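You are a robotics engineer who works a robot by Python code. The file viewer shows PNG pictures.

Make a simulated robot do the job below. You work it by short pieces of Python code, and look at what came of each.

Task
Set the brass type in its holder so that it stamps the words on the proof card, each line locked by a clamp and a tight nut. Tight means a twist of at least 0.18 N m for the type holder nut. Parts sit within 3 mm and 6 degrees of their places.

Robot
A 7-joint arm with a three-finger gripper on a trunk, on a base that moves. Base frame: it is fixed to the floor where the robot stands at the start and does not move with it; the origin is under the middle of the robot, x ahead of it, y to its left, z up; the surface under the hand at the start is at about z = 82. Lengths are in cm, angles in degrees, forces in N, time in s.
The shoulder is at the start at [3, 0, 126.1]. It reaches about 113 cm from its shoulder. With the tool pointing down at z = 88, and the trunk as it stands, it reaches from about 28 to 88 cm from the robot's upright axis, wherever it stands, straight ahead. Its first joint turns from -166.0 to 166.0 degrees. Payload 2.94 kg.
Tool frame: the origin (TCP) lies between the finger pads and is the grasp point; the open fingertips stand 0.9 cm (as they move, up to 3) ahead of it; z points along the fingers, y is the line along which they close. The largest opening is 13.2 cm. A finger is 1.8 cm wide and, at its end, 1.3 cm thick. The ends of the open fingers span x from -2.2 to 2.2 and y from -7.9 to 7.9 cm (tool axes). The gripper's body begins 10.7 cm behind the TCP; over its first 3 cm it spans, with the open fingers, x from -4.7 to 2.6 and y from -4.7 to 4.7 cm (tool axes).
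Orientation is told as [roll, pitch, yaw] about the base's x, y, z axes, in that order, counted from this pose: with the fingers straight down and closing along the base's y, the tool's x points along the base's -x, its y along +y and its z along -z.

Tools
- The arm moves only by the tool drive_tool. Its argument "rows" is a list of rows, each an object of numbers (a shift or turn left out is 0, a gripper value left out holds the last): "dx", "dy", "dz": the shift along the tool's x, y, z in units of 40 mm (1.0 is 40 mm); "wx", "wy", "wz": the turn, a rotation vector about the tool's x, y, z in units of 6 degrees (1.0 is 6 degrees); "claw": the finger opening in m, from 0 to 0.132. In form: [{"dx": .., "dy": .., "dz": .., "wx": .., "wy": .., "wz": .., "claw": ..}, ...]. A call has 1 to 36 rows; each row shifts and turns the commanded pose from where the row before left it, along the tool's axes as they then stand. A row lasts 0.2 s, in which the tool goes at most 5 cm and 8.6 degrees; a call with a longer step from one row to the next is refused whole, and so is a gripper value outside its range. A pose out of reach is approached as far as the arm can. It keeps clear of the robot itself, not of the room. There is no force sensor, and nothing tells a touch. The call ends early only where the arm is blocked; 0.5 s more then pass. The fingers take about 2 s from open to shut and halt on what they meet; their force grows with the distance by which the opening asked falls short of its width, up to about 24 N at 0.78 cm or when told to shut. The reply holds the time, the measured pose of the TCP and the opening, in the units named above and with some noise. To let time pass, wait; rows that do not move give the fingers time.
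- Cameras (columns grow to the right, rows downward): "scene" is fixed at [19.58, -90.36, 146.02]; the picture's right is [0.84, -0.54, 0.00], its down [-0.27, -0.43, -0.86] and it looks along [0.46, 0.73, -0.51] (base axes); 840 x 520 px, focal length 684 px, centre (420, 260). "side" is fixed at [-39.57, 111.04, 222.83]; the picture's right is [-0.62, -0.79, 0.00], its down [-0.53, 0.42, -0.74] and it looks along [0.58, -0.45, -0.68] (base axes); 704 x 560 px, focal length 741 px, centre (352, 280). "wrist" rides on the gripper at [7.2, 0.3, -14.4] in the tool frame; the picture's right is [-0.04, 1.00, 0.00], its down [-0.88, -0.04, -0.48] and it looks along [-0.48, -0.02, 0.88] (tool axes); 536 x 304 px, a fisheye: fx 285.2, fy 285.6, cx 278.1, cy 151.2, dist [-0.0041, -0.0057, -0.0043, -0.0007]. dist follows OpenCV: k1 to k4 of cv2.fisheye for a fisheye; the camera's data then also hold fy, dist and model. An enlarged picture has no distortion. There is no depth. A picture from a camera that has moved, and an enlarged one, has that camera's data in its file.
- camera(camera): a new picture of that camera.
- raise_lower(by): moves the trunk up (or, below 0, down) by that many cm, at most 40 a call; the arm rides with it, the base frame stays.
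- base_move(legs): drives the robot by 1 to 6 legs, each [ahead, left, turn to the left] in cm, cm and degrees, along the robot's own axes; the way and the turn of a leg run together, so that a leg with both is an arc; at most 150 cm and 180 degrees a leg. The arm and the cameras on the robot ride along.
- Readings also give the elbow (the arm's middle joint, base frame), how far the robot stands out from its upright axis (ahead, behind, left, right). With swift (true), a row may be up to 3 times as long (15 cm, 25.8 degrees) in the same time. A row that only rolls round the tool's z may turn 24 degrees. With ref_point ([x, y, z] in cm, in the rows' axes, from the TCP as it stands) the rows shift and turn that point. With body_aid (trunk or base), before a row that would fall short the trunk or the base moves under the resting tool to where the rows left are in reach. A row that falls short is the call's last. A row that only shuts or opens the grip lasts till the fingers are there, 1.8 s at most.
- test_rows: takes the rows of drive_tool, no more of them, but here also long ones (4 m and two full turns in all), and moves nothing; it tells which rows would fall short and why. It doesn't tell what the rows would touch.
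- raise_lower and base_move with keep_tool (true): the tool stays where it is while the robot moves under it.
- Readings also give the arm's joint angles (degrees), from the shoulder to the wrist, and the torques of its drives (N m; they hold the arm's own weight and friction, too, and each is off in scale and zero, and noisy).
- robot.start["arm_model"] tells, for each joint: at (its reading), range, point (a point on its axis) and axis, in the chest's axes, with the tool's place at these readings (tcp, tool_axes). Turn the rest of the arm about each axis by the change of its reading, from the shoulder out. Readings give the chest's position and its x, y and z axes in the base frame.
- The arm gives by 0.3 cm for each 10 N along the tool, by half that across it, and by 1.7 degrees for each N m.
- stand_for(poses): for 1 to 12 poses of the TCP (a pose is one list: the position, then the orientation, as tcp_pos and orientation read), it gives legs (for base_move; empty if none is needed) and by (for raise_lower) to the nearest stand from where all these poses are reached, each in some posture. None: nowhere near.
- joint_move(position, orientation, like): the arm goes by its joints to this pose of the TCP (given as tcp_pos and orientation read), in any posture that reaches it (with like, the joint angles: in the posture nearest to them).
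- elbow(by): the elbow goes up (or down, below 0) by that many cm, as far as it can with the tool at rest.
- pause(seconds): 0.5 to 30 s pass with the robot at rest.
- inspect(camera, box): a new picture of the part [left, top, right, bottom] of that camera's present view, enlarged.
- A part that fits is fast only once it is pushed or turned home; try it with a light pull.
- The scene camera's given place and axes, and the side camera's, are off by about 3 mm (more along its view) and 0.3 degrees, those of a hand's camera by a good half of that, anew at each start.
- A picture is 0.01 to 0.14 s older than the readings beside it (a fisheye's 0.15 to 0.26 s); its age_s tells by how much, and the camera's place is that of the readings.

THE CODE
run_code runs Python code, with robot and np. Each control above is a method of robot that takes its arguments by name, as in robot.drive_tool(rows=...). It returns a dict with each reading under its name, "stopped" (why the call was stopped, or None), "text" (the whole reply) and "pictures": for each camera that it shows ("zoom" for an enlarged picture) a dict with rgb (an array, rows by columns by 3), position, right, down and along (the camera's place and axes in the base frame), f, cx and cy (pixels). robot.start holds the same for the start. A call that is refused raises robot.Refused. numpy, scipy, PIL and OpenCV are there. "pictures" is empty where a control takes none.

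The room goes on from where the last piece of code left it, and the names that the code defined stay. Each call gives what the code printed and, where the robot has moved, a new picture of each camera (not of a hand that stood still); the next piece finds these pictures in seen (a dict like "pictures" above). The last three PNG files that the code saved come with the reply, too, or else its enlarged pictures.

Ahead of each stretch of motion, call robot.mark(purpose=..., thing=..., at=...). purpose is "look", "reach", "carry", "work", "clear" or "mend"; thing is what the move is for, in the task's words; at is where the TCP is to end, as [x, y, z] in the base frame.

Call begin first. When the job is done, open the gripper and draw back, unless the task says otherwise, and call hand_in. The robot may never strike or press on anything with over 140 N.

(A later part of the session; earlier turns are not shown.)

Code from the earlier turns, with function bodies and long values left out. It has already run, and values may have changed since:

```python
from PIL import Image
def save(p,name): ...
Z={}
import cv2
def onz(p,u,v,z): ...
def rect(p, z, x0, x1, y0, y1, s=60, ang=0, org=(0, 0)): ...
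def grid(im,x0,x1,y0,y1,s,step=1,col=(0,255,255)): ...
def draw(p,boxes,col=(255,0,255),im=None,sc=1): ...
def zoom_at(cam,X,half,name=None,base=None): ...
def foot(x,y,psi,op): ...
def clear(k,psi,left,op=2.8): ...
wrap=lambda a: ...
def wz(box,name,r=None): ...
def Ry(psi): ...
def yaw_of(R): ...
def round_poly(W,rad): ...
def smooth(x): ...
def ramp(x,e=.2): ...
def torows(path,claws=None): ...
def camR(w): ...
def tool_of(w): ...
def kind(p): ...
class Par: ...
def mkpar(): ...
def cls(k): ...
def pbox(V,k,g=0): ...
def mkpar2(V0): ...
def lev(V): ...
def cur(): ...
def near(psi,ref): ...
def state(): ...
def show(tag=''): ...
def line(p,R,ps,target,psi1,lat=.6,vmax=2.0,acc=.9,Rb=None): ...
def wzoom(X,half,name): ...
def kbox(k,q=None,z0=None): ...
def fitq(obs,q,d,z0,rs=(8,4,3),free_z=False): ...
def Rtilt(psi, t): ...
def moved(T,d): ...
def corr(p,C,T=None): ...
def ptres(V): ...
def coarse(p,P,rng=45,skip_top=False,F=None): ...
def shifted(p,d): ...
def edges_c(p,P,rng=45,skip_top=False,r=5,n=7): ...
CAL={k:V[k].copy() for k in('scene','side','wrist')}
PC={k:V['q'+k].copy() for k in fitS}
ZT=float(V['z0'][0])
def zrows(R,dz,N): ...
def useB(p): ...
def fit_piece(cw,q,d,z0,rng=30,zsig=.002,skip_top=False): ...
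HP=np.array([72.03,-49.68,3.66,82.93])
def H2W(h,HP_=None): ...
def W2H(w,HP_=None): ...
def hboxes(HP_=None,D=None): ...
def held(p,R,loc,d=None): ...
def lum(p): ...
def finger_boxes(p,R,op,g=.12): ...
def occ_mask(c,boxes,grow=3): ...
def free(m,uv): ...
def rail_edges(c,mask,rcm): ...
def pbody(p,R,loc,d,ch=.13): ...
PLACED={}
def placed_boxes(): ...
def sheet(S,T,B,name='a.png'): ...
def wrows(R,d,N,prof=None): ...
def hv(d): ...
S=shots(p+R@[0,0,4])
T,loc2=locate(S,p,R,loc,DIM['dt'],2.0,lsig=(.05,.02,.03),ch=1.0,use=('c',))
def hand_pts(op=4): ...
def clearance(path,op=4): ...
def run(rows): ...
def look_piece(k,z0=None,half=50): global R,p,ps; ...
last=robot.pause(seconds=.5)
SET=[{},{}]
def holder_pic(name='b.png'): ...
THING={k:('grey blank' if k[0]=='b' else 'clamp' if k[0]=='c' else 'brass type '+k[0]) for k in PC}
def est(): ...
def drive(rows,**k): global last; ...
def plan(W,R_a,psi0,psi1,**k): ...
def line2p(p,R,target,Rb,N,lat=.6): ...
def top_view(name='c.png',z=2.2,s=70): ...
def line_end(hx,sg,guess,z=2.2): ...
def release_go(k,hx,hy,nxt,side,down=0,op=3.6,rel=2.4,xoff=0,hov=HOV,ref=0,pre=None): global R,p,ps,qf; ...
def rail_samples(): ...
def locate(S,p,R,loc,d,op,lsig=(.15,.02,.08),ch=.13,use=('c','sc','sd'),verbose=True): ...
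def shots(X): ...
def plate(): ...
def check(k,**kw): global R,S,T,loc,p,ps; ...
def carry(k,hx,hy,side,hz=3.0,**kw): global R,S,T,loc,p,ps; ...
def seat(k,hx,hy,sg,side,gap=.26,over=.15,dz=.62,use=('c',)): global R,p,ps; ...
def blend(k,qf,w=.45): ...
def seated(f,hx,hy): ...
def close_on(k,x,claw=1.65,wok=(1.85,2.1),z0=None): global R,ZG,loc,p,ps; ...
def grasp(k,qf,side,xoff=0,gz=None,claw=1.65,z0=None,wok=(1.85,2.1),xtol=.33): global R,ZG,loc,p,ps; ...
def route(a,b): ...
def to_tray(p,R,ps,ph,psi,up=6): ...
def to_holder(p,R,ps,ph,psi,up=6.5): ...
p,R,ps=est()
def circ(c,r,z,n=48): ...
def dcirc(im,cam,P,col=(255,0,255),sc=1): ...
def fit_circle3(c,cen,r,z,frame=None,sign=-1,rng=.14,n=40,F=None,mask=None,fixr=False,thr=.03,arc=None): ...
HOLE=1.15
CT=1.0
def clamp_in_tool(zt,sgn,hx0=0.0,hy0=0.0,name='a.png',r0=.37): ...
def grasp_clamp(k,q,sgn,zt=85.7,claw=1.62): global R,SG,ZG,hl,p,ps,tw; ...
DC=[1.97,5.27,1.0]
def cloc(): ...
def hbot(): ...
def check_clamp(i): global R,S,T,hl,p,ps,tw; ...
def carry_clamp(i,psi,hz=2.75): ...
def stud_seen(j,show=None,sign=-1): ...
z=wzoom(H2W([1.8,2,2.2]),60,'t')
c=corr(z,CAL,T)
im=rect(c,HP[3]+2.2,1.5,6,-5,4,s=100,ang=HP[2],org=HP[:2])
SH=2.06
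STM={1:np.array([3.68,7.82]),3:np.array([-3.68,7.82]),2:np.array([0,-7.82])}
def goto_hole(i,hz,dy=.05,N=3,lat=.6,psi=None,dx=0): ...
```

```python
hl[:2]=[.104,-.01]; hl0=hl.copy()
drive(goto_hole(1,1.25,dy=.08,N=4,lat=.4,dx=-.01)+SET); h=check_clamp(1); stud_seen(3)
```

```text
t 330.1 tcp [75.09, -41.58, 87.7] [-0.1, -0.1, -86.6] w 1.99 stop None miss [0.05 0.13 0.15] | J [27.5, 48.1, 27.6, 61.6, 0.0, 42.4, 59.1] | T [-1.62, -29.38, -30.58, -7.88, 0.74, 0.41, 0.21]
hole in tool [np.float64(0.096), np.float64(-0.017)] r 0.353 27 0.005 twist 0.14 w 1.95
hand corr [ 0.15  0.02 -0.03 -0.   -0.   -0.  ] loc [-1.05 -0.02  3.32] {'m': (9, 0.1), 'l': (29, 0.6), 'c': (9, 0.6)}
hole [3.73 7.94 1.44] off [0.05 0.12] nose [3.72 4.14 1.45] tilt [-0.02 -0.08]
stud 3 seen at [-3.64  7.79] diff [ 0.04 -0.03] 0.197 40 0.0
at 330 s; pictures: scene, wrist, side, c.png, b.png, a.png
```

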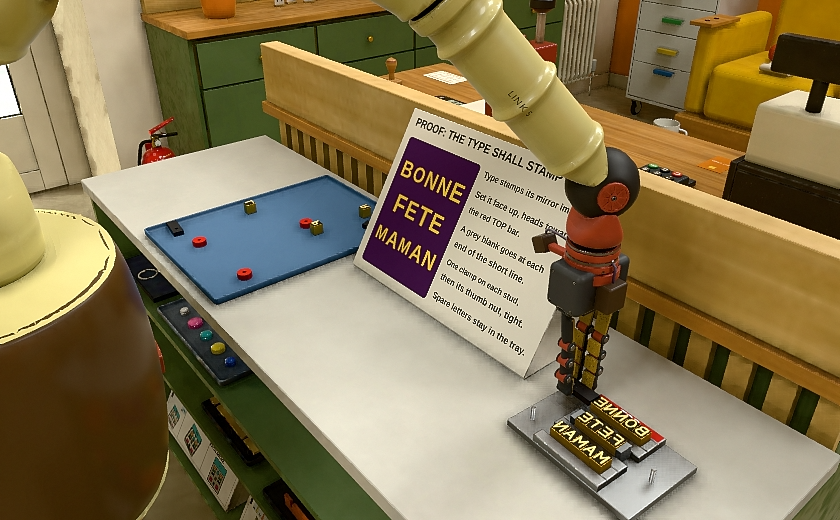

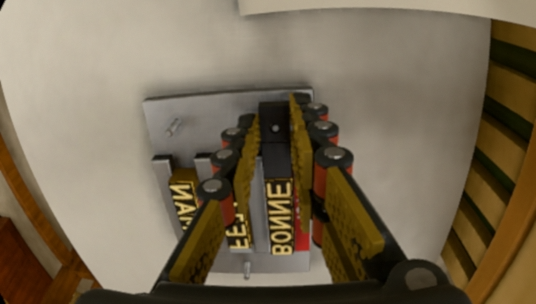

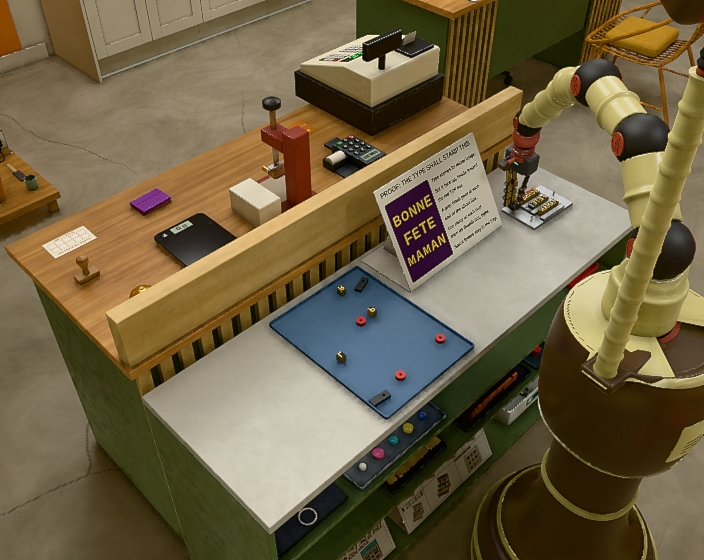

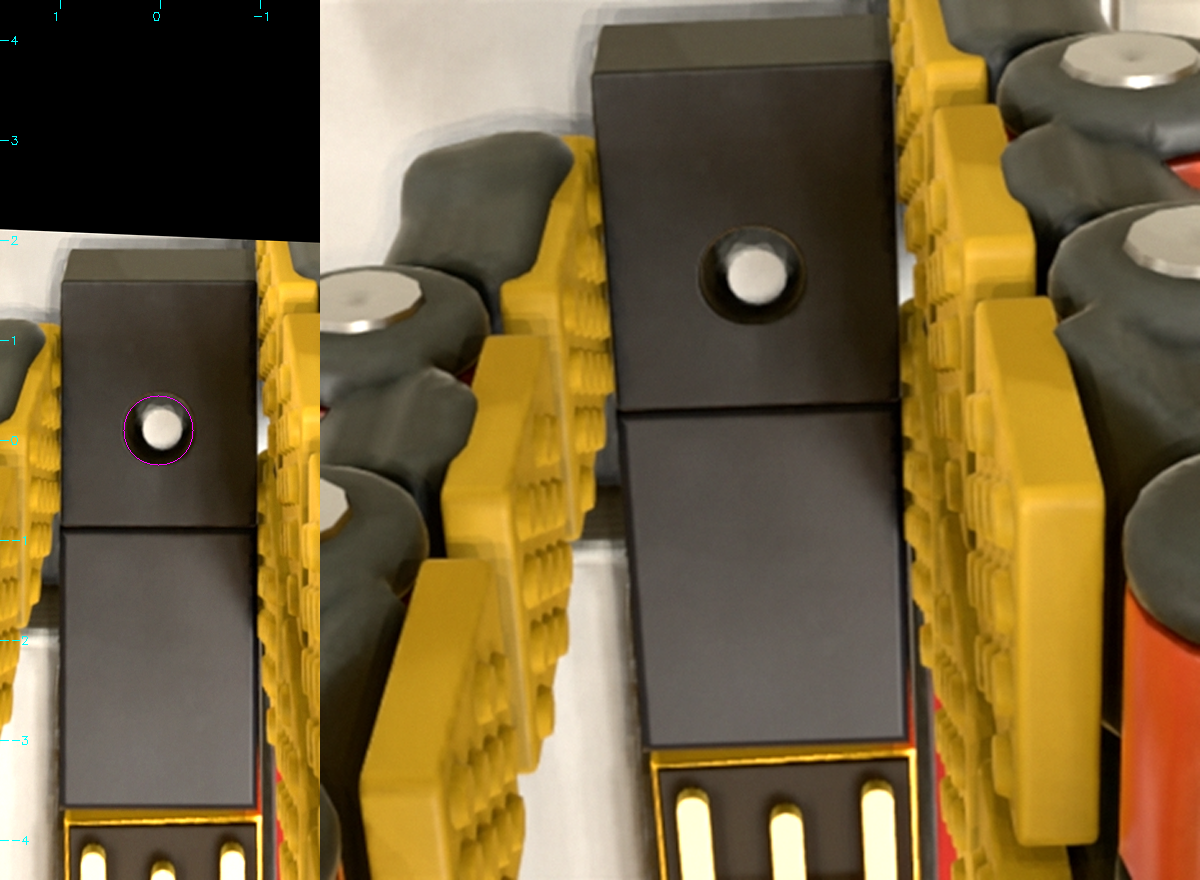

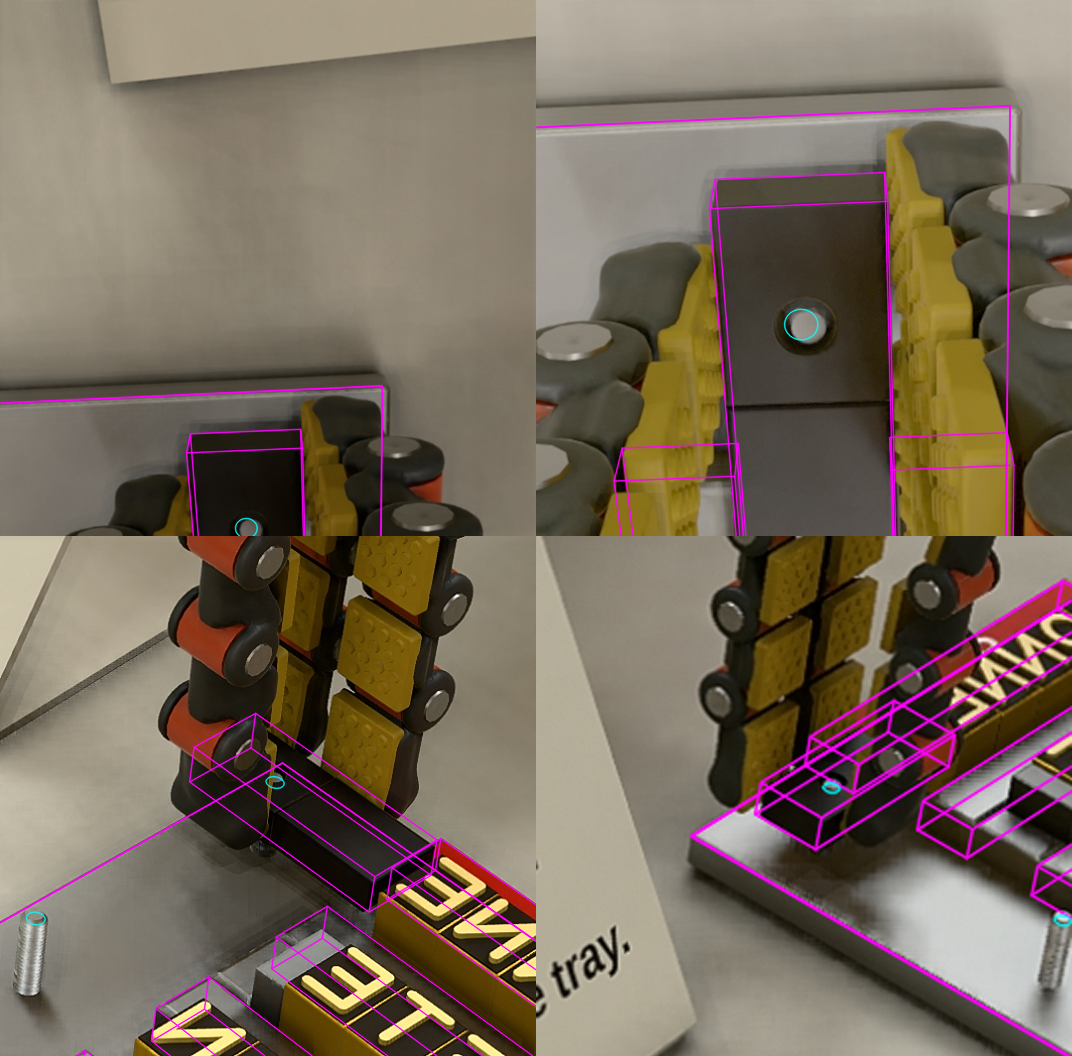

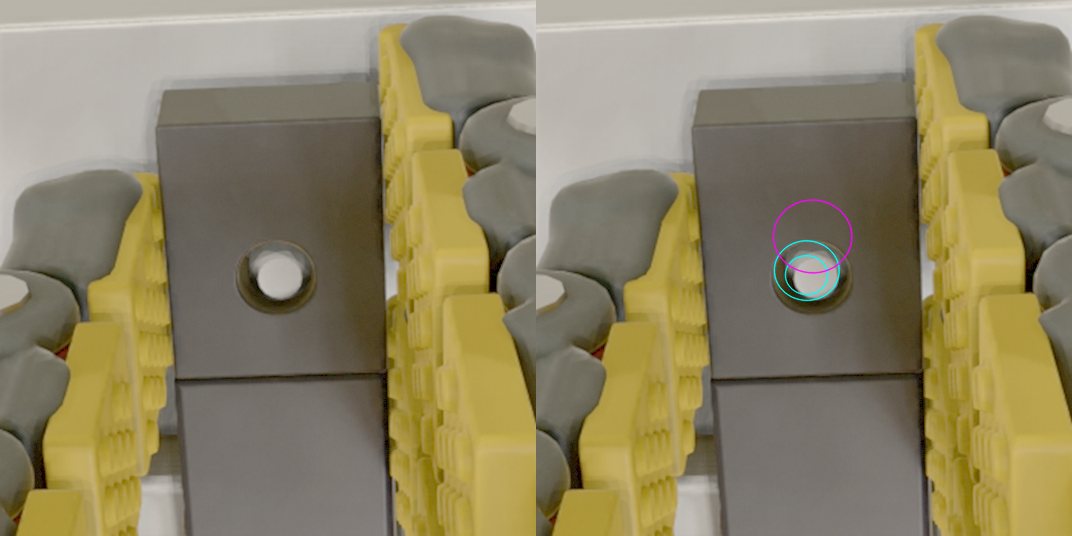

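```python
hl=hl0.copy(); Rg=Ry(near(HP[2]-90,ps))
drive(torows(line2p(p,R,p+hv([.01,-.06,0])-[0,0,p[2]-(ZG+.58)],Rg,5,lat=.3))+SET); h=check_clamp(1)
```

```text
t 331.6 tcp [75.12, -41.81, 86.49] [-0.1, 0.0, -86.6] w 1.99 stop None miss [ 0.02 -0.17  0.18] | J [27.6, 49.6, 27.6, 60.7, 0.2, 42.0, 58.9] | T [1.56, -28.73, -30.68, -8.19, -0.11, -0.26, 0.06]
hole in tool [np.float64(0.106), np.float64(0.034)] r 0.36 19 0.007 twist -0.74 w 1.96
hand corr [ 0.17  0.14 -0.11  0.   -0.01 -0.02] loc [-1.04  0.03  3.32] {'m': (9, 0.2), 'l': (24, 0.4), 'c': (7, 0.4)}
hole [3.76 7.9  0.11] off [0.08 0.08] nose [3.75 4.1  0.1 ] tilt [-0.08  0.03]
at 332 s; pictures: scene, wrist, side, c.png, b.png, a.png
```

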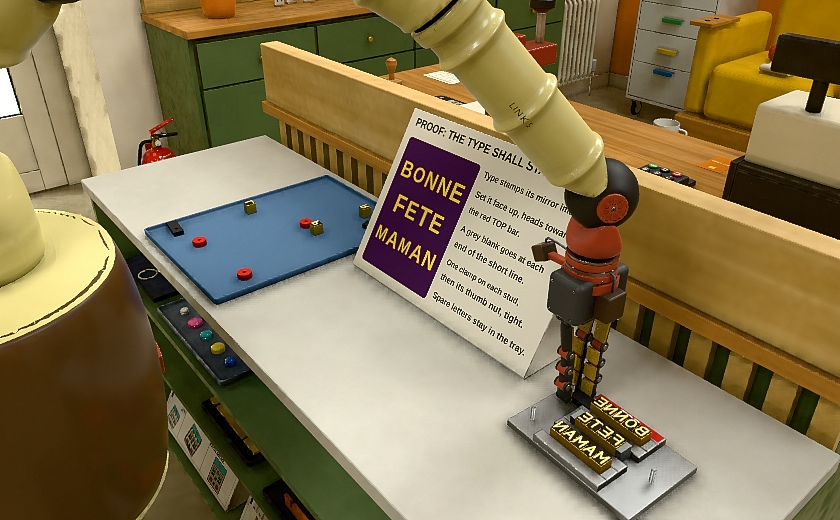

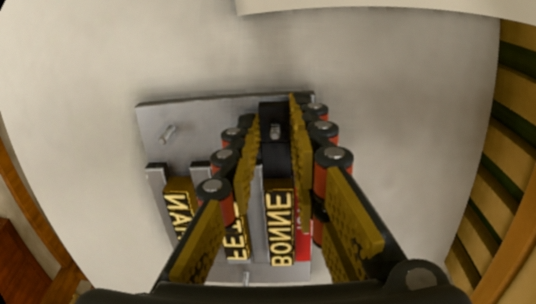

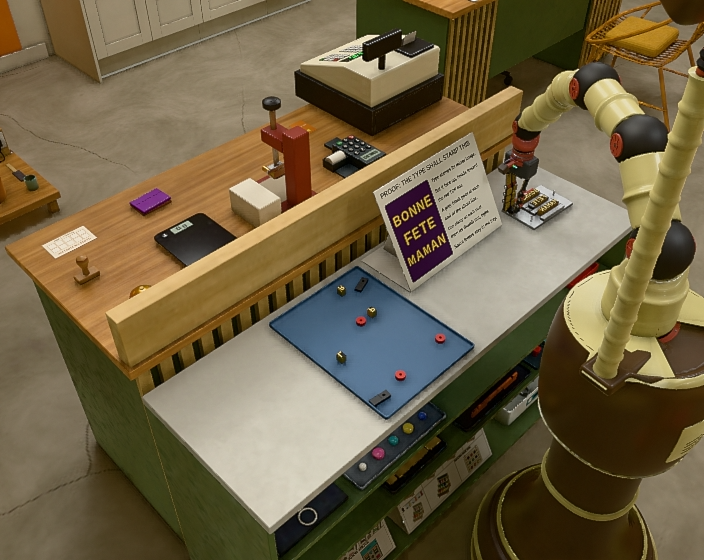

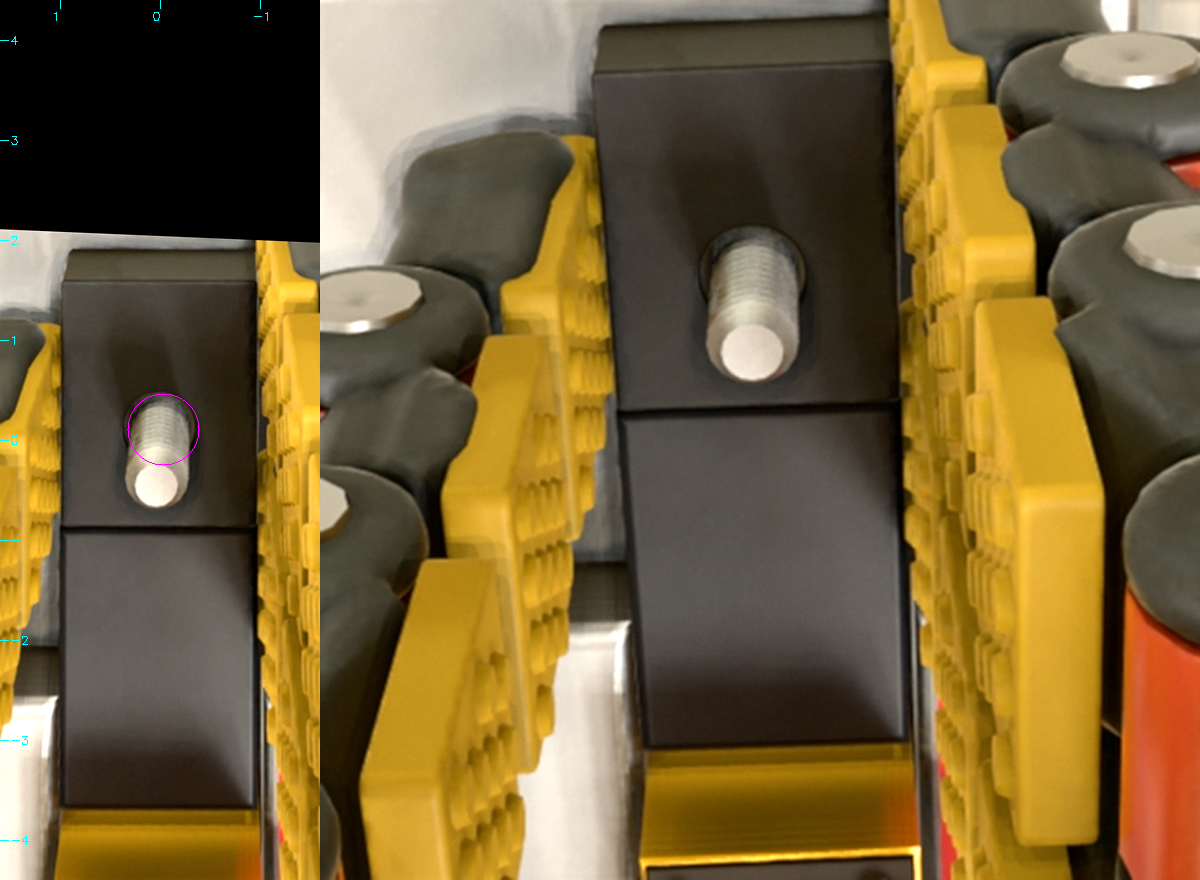

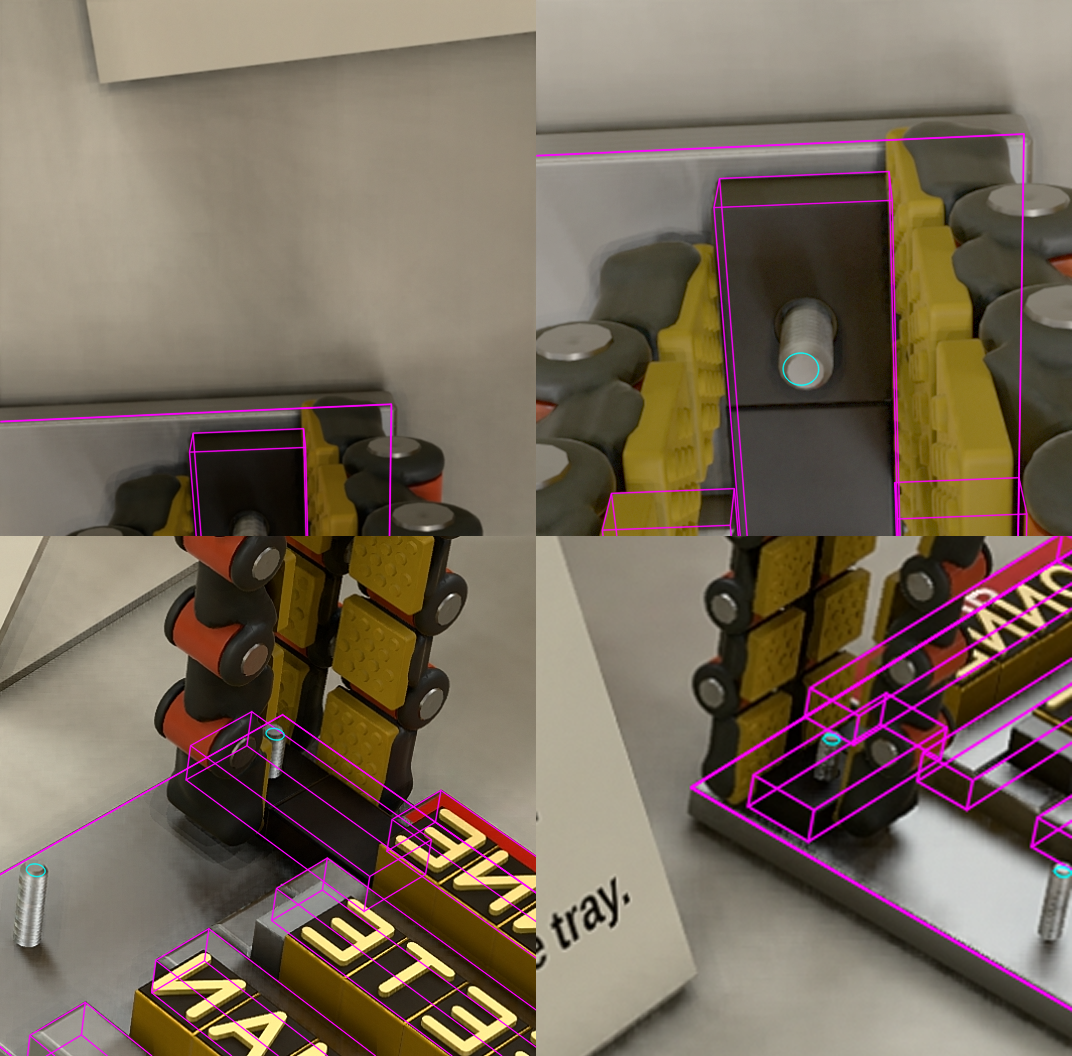

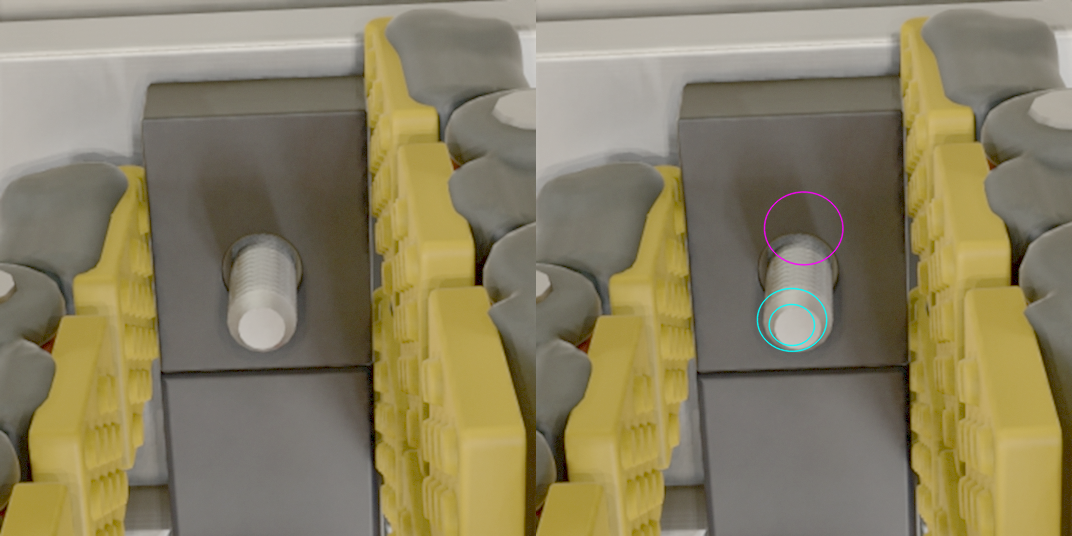

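```python
def leave(k,i,ph,psi,thing,at,op=3.6,rel=2.4,up=6):
    global p,R,ps
    if k[0]=='c': PLACED[k]=(STM[i][0],STM[i][1]-np.sign(STM[i][1])*HOLE,[1.97,5.27,.8])
    robot.mark(purpose='clear',thing=THING[k],at=[float(v) for v in p+[0,0,3]])
    drive([{'claw':rel/100}]); p,R,ps=est()
    path=to_tray(p,R,ps,np.array(ph),psi,up=up); cl=clearance(path); print(len(path),'clear',cl); assert min(cl)>1.0
    robot.mark(purpose='reach',thing=thing,at=[float(v) for v in at])
    run(torows(path,{4:op})+SET); p,R,ps=est(); print(p,ph,ps,np.degrees(R[:2,2]))
q=PC['cB']; psi=q[2]-180; ph=np.array([q[0],q[1],ZT+6.0])-HOLE*Ry(psi)[:,0]
leave('cA',1,ph,psi,'clamp',[ph[0],ph[1],85.7])
qf=look_piece('cB',half=56)
z=zoom_at('scene',H2W([1.5,5,1]),40); save(z,'b.png')
```

```text
t 332.5 tcp [75.06, -41.64, 86.17] [-0.2, 0.2, -86.1] w 2.4 stop None miss [-0.06  0.17 -0.32] | J [27.5, 49.7, 27.6, 60.7, 0.2, 42.0, 58.5] | T [0.57, -31.13, -32.09, -8.17, -0.01, -0.19, 0.17]
26 clear (3.4, 15.6)
t 338.7 tcp [43.72, 36.24, 88.58] [0.0, -0.3, -89.7] w 3.6 stop None miss [-0.07 -0.19  0.17] | J [-55.0, 27.4, 39.7, 86.4, -0.6, 26.3, 145.2] | T [0.61, -23.45, -26.73, -5.46, 0.0, -0.34, 0.02]
[43.72 36.23 88.55] [43.81 36.38 88.43] -89.69630599620015 [ 0.09 -0.28]
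cB fit [43.66 37.45 89.99] moved [-0.14 -0.08 -0.3 ] 62 0.41 in tool [ 1.25 -0.06  6.12]
at 339 s; pictures: scene, wrist, side, a.png, b.png
```

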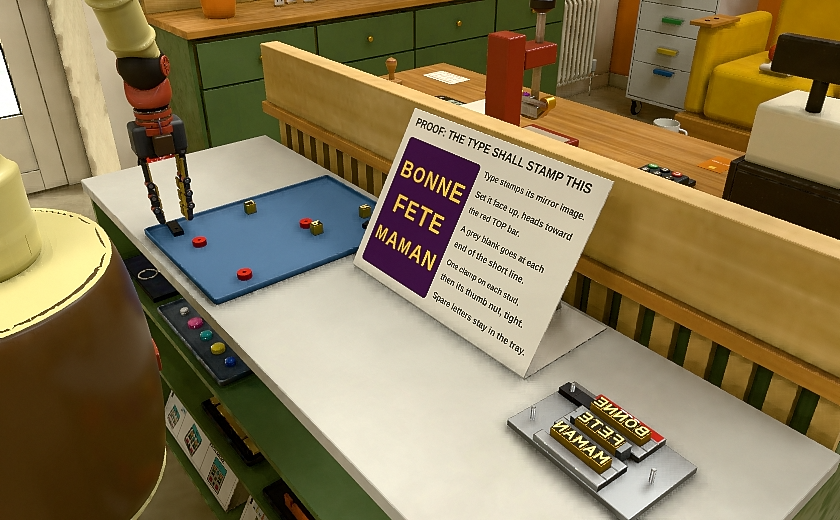

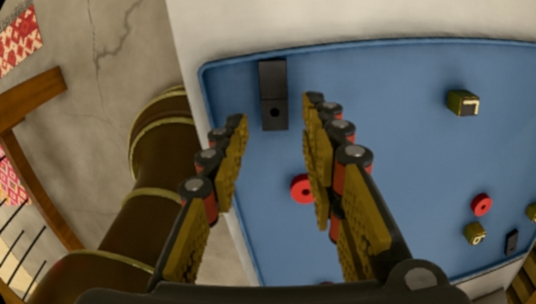

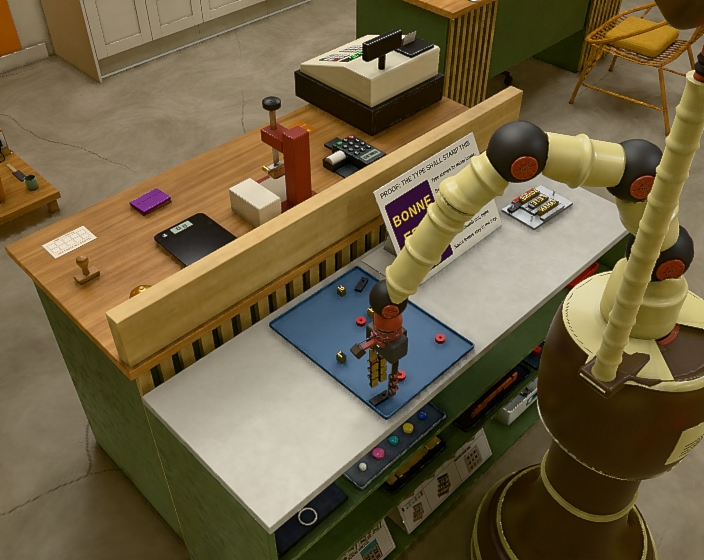

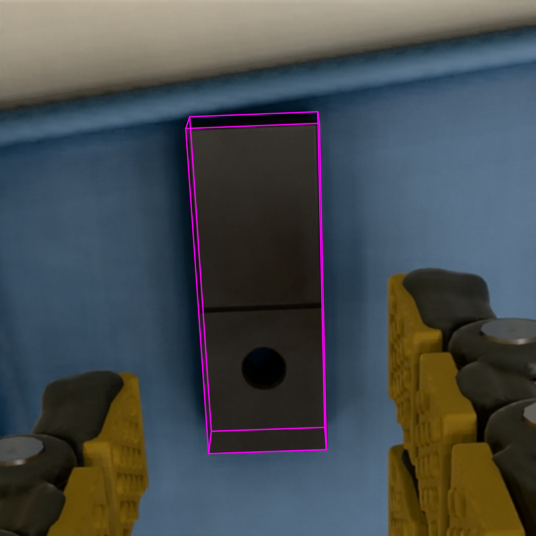

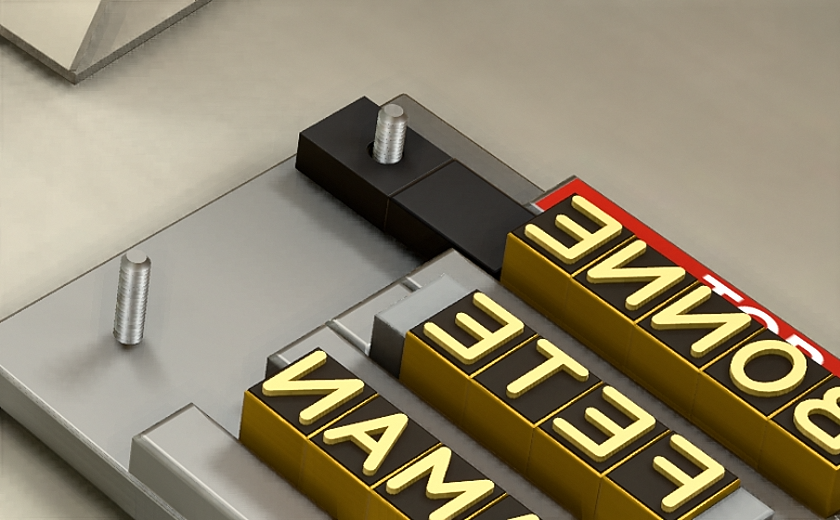

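```python
cw=corr(Z['W'],CAL,(p,R)); rim=onz(cw,213,115,83.0); print('rim',rim); assert rim[0]<40.2
grasp_clamp('cB',blend('cB',qf),+1); hl0=hl.copy()
import shutil; shutil.copy('b.png','g.png')
SH=2.12
def check_clamp(i):
    global p,R,ps,T,S
    p,R,ps=est(); h2,tw2=clamp_in_tool(hl[2],SG,hl[0],hl[1],name='c.png')
    S=shots(p+R@[0,0,3.5]); T,_=locate(S,p,R,cloc(),DC,last['gripper_width'],lsig=(.01,.01,.01),use=())
    h=W2H(T[0]+T[1]@hbot()); nz=W2H(T[0]+T[1]@(hbot()+[SG*3.8,0,0]))
    print('hole',h,'off',h[:2]-STM[i],'nose',nz,'tilt',np.degrees(T[1][:2,2]))
    B=hboxes()[:4]+[pbody(*T,cloc(),DC,0),plate()]; out=[]
    for n in('m','c','sc','sd'):
        c=corr(S[n],CAL,T) if len(n)==1 else corr(S[n],CAL); im=np.array(S[n]['rgb']).copy()
        if n=='c': im=np.clip(255*(im/255.)**.6,0,255).astype('uint8')
        im=draw(c,B,im=im)
        for j in STM: dcirc(im,c,H2W(circ(STM[j],.195,SH)),(0,255,255))
        out.append(im)
    Image.fromarray(np.vstack([np.hstack(out[:2]),np.hstack([out[2][:,152:688],cv2.resize(out[3][146:414,218:486],(536,536),interpolation=cv2.INTER_CUBIC)[8:528]])])).save('b.png')
    z=wzoom(p+R@hl,16,'t'); c=corr(z,CAL,T); im=np.clip(255*(np.array(z['rgb'])/255.)**.45,0,255).astype('uint8'); im2=im.copy()
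    dcirc(im2,c,H2W(circ(STM[i],.195,SH)),(0,255,255)); dcirc(im2,c,H2W(circ(STM[i],.3,SH-.1)),(0,255,255)); dcirc(im2,c,T[0]+(circ(hl,.371,hl[2]+CT))@T[1].T)
    Image.fromarray(np.hstack([im,im2])).save('a.png')
    return h
def carry_clamp(i,psi,hz=2.6,b=(.14,-.08,-.12)):
    sg=np.sign(STM[i][1]); ph=H2W([STM[i][0],STM[i][1]+sg*.05,hz])-Ry(psi)@hbot()-np.array(b)
    path=to_holder(p,R,ps,ph,psi); cl=clearance(path,2); print(len(path),'clear',cl); assert min(cl)>1.5
    robot.mark(purpose='carry',thing='clamp',at=[float(v) for v in ph-[0,0,hz]])
    run(torows(path)+SET); return check_clamp(i)
assert abs(hl[0])<.35 and abs(tw)<1
h=carry_clamp(2,HP[2]-90,hz=2.65,b=(.09,-.03,-.13))
```

```text
rim [38.98 36.2  83.  ]
t 340.2 tcp [43.67, 36.31, 85.8] [0.0, -0.3, -89.7] w 3.6 stop None miss [-0.07 -0.05  0.07] | J [-55.1, 30.5, 40.5, 84.4, -0.6, 24.4, 145.4] | T [1.59, -23.71, -26.99, -6.14, 0.11, -0.16, 0.12]
at [43.76 36.32 85.78] aim [43.74 36.34 85.7 ]
cB fit [43.72 37.5  89.65] moved [-0.02  0.01 -0.34] 53 0.84 in tool [ 1.2  -0.04  3.35]
t 341.2 tcp [43.83, 36.45, 85.66] [0.0, -0.4, -90.3] w 2.01 stop None miss [ 0.16  0.14 -0.14] | J [-55.1, 30.6, 40.4, 84.3, -0.6, 24.6, 145.8] | T [1.78, -23.32, -27.04, -5.26, 0.18, -0.17, 0.09]
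hole in tool [np.float64(0.101), np.float64(-0.016)] r 0.361 40 0.002 twist -0.02 w 1.99
29 clear (7.4, 20.1)
t 348.0 tcp [72.37, -57.49, 88.92] [0.2, 0.0, -86.5] w 2.01 stop None miss [-0.14  0.07 -0.06] | J [38.9, 57.8, 20.6, 49.6, 0.2, 51.4, 47.5] | T [1.32, -32.8, -34.23, -9.64, 0.29, -0.12, 0.08]
hole in tool [np.float64(0.105), np.float64(-0.016)] r 0.359 29 0.004 twist -0.3 w 1.93
hand corr [ 0.26 -0.02 -0.09  0.    0.01  0.07] loc [ 1.25 -0.02  3.31] {'m': (24, 0.6), 'l': (43, 0.6), 'r': (19, 0.3), 'c': (12, 0.5)}
hole [ 0.13 -7.74  2.55] off [0.13 0.08] nose [ 0.14 -3.94  2.55] tilt [0.2 0. ]
at 348 s; pictures: scene, wrist, side, c.png, b.png, a.png
```

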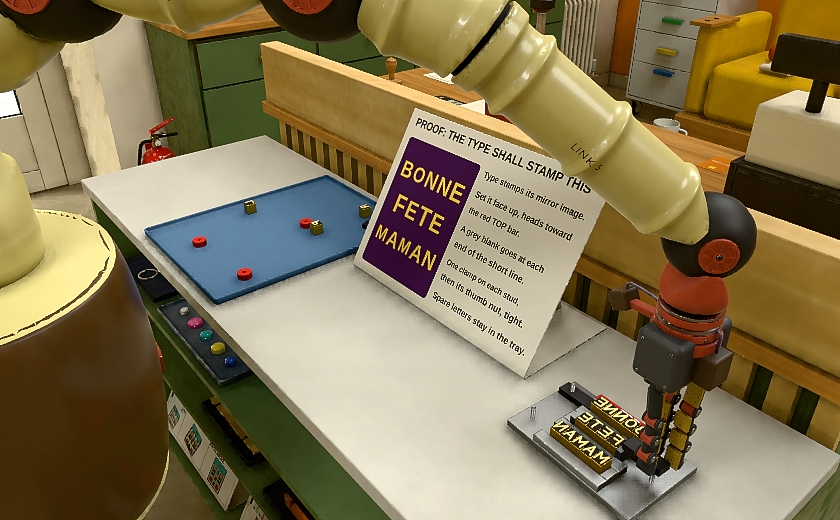

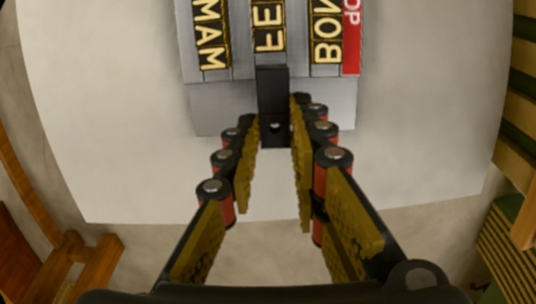

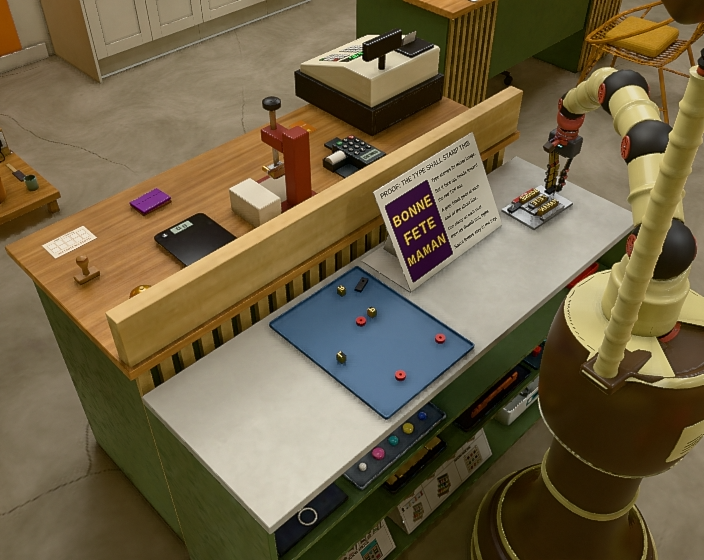

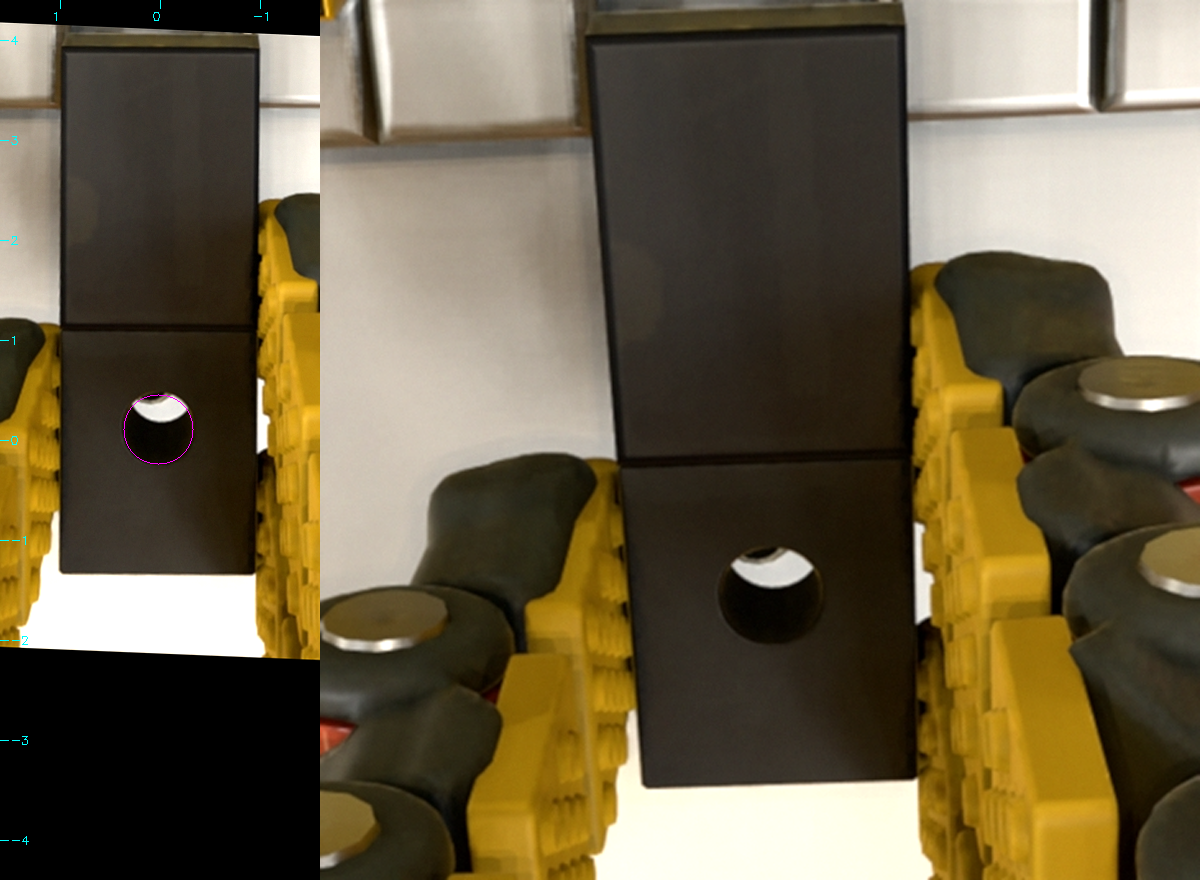

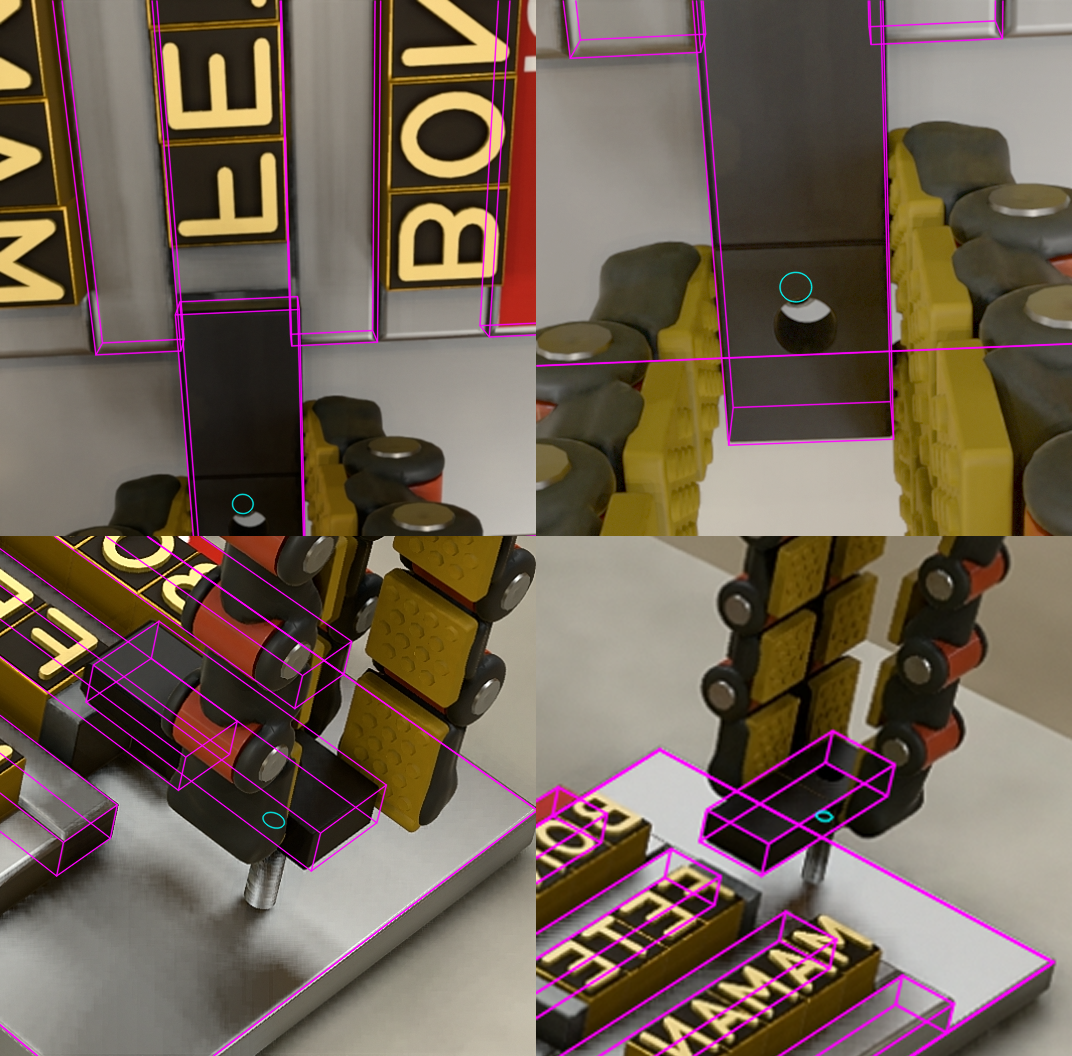

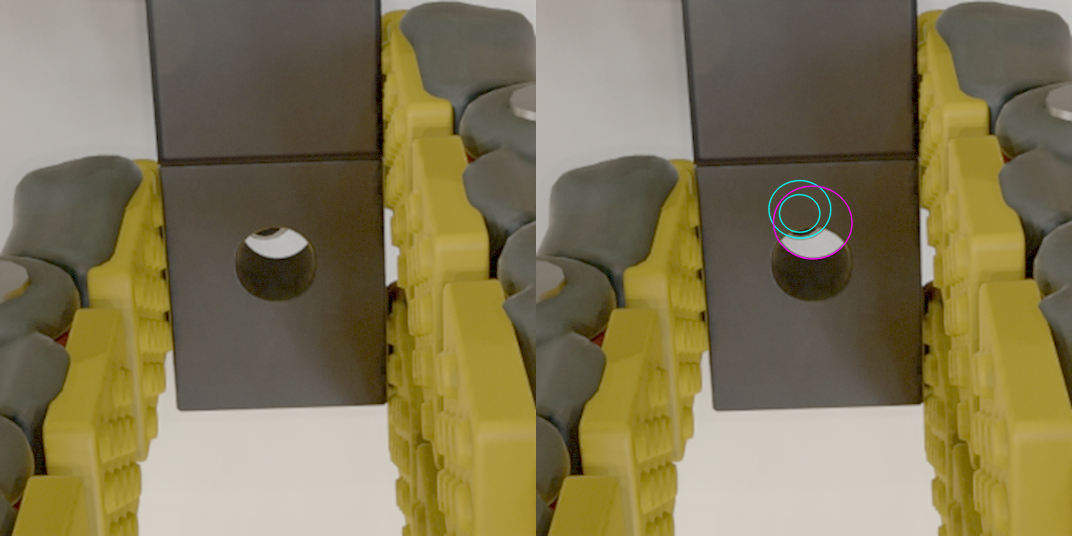

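```python
def lower_clamp(i,dy=.05,dx=0):
    sg=np.sign(STM[i][1]); Rg=Ry(near(HP[2]+90,ps) if abs(wrap(ps-HP[2]-90))<90 else near(HP[2]-90,ps))
    tgt=H2W([STM[i][0]+dx,STM[i][1]+sg*dy,0])-Rg@hbot(); dv=T[0][2]-tgt[2]; dr=p[2]-(ZG+.62); dn=(dv+dr)/2+.02; print('down',dv,dr)
    d=tgt-T[0]; d[2]=-.12
    rows=torows(line2p(T[0],T[1],T[0]+d,Rg,2,lat=1.0))
    pr=np.array([.08,.13,.16,.17,.16,.14,.1,.06]); rows+=wrows(Rg,[0,0,-(dn-.12)],8,prof=pr/pr.sum())
    drive(rows+SET); return check_clamp(i)
h=lower_clamp(2,dy=.04,dx=.01)
```

```text
down 2.5544293391579913 2.5246370904428943
t 350.5 tcp [72.39, -57.75, 86.51] [0.2, -0.2, -86.6] w 2.01 stop None miss [ 0.12 -0.13  0.15] | J [39.0, 60.1, 20.7, 48.4, 0.1, 50.2, 47.5] | T [-0.85, -31.56, -31.13, -8.37, 0.56, 0.45, 0.09]
hole in tool [np.float64(0.056), np.float64(-0.07)] r 0.301 17 0.005 twist -1.34 w 1.98
hand corr [ 0.09  0.2  -0.15  0.01  0.02  0.05] loc [ 1.25 -0.02  3.31] {'m': (25, 0.3), 'l': (42, 0.6), 'r': (20, 0.2), 'c': (15, 0.3)}
hole [-0.05 -7.8   0.15] off [-0.05  0.02] nose [-0.04 -4.    0.14] tilt [ 0.26 -0.15]
at 351 s; pictures: scene, wrist, side, c.png, b.png, a.png
```

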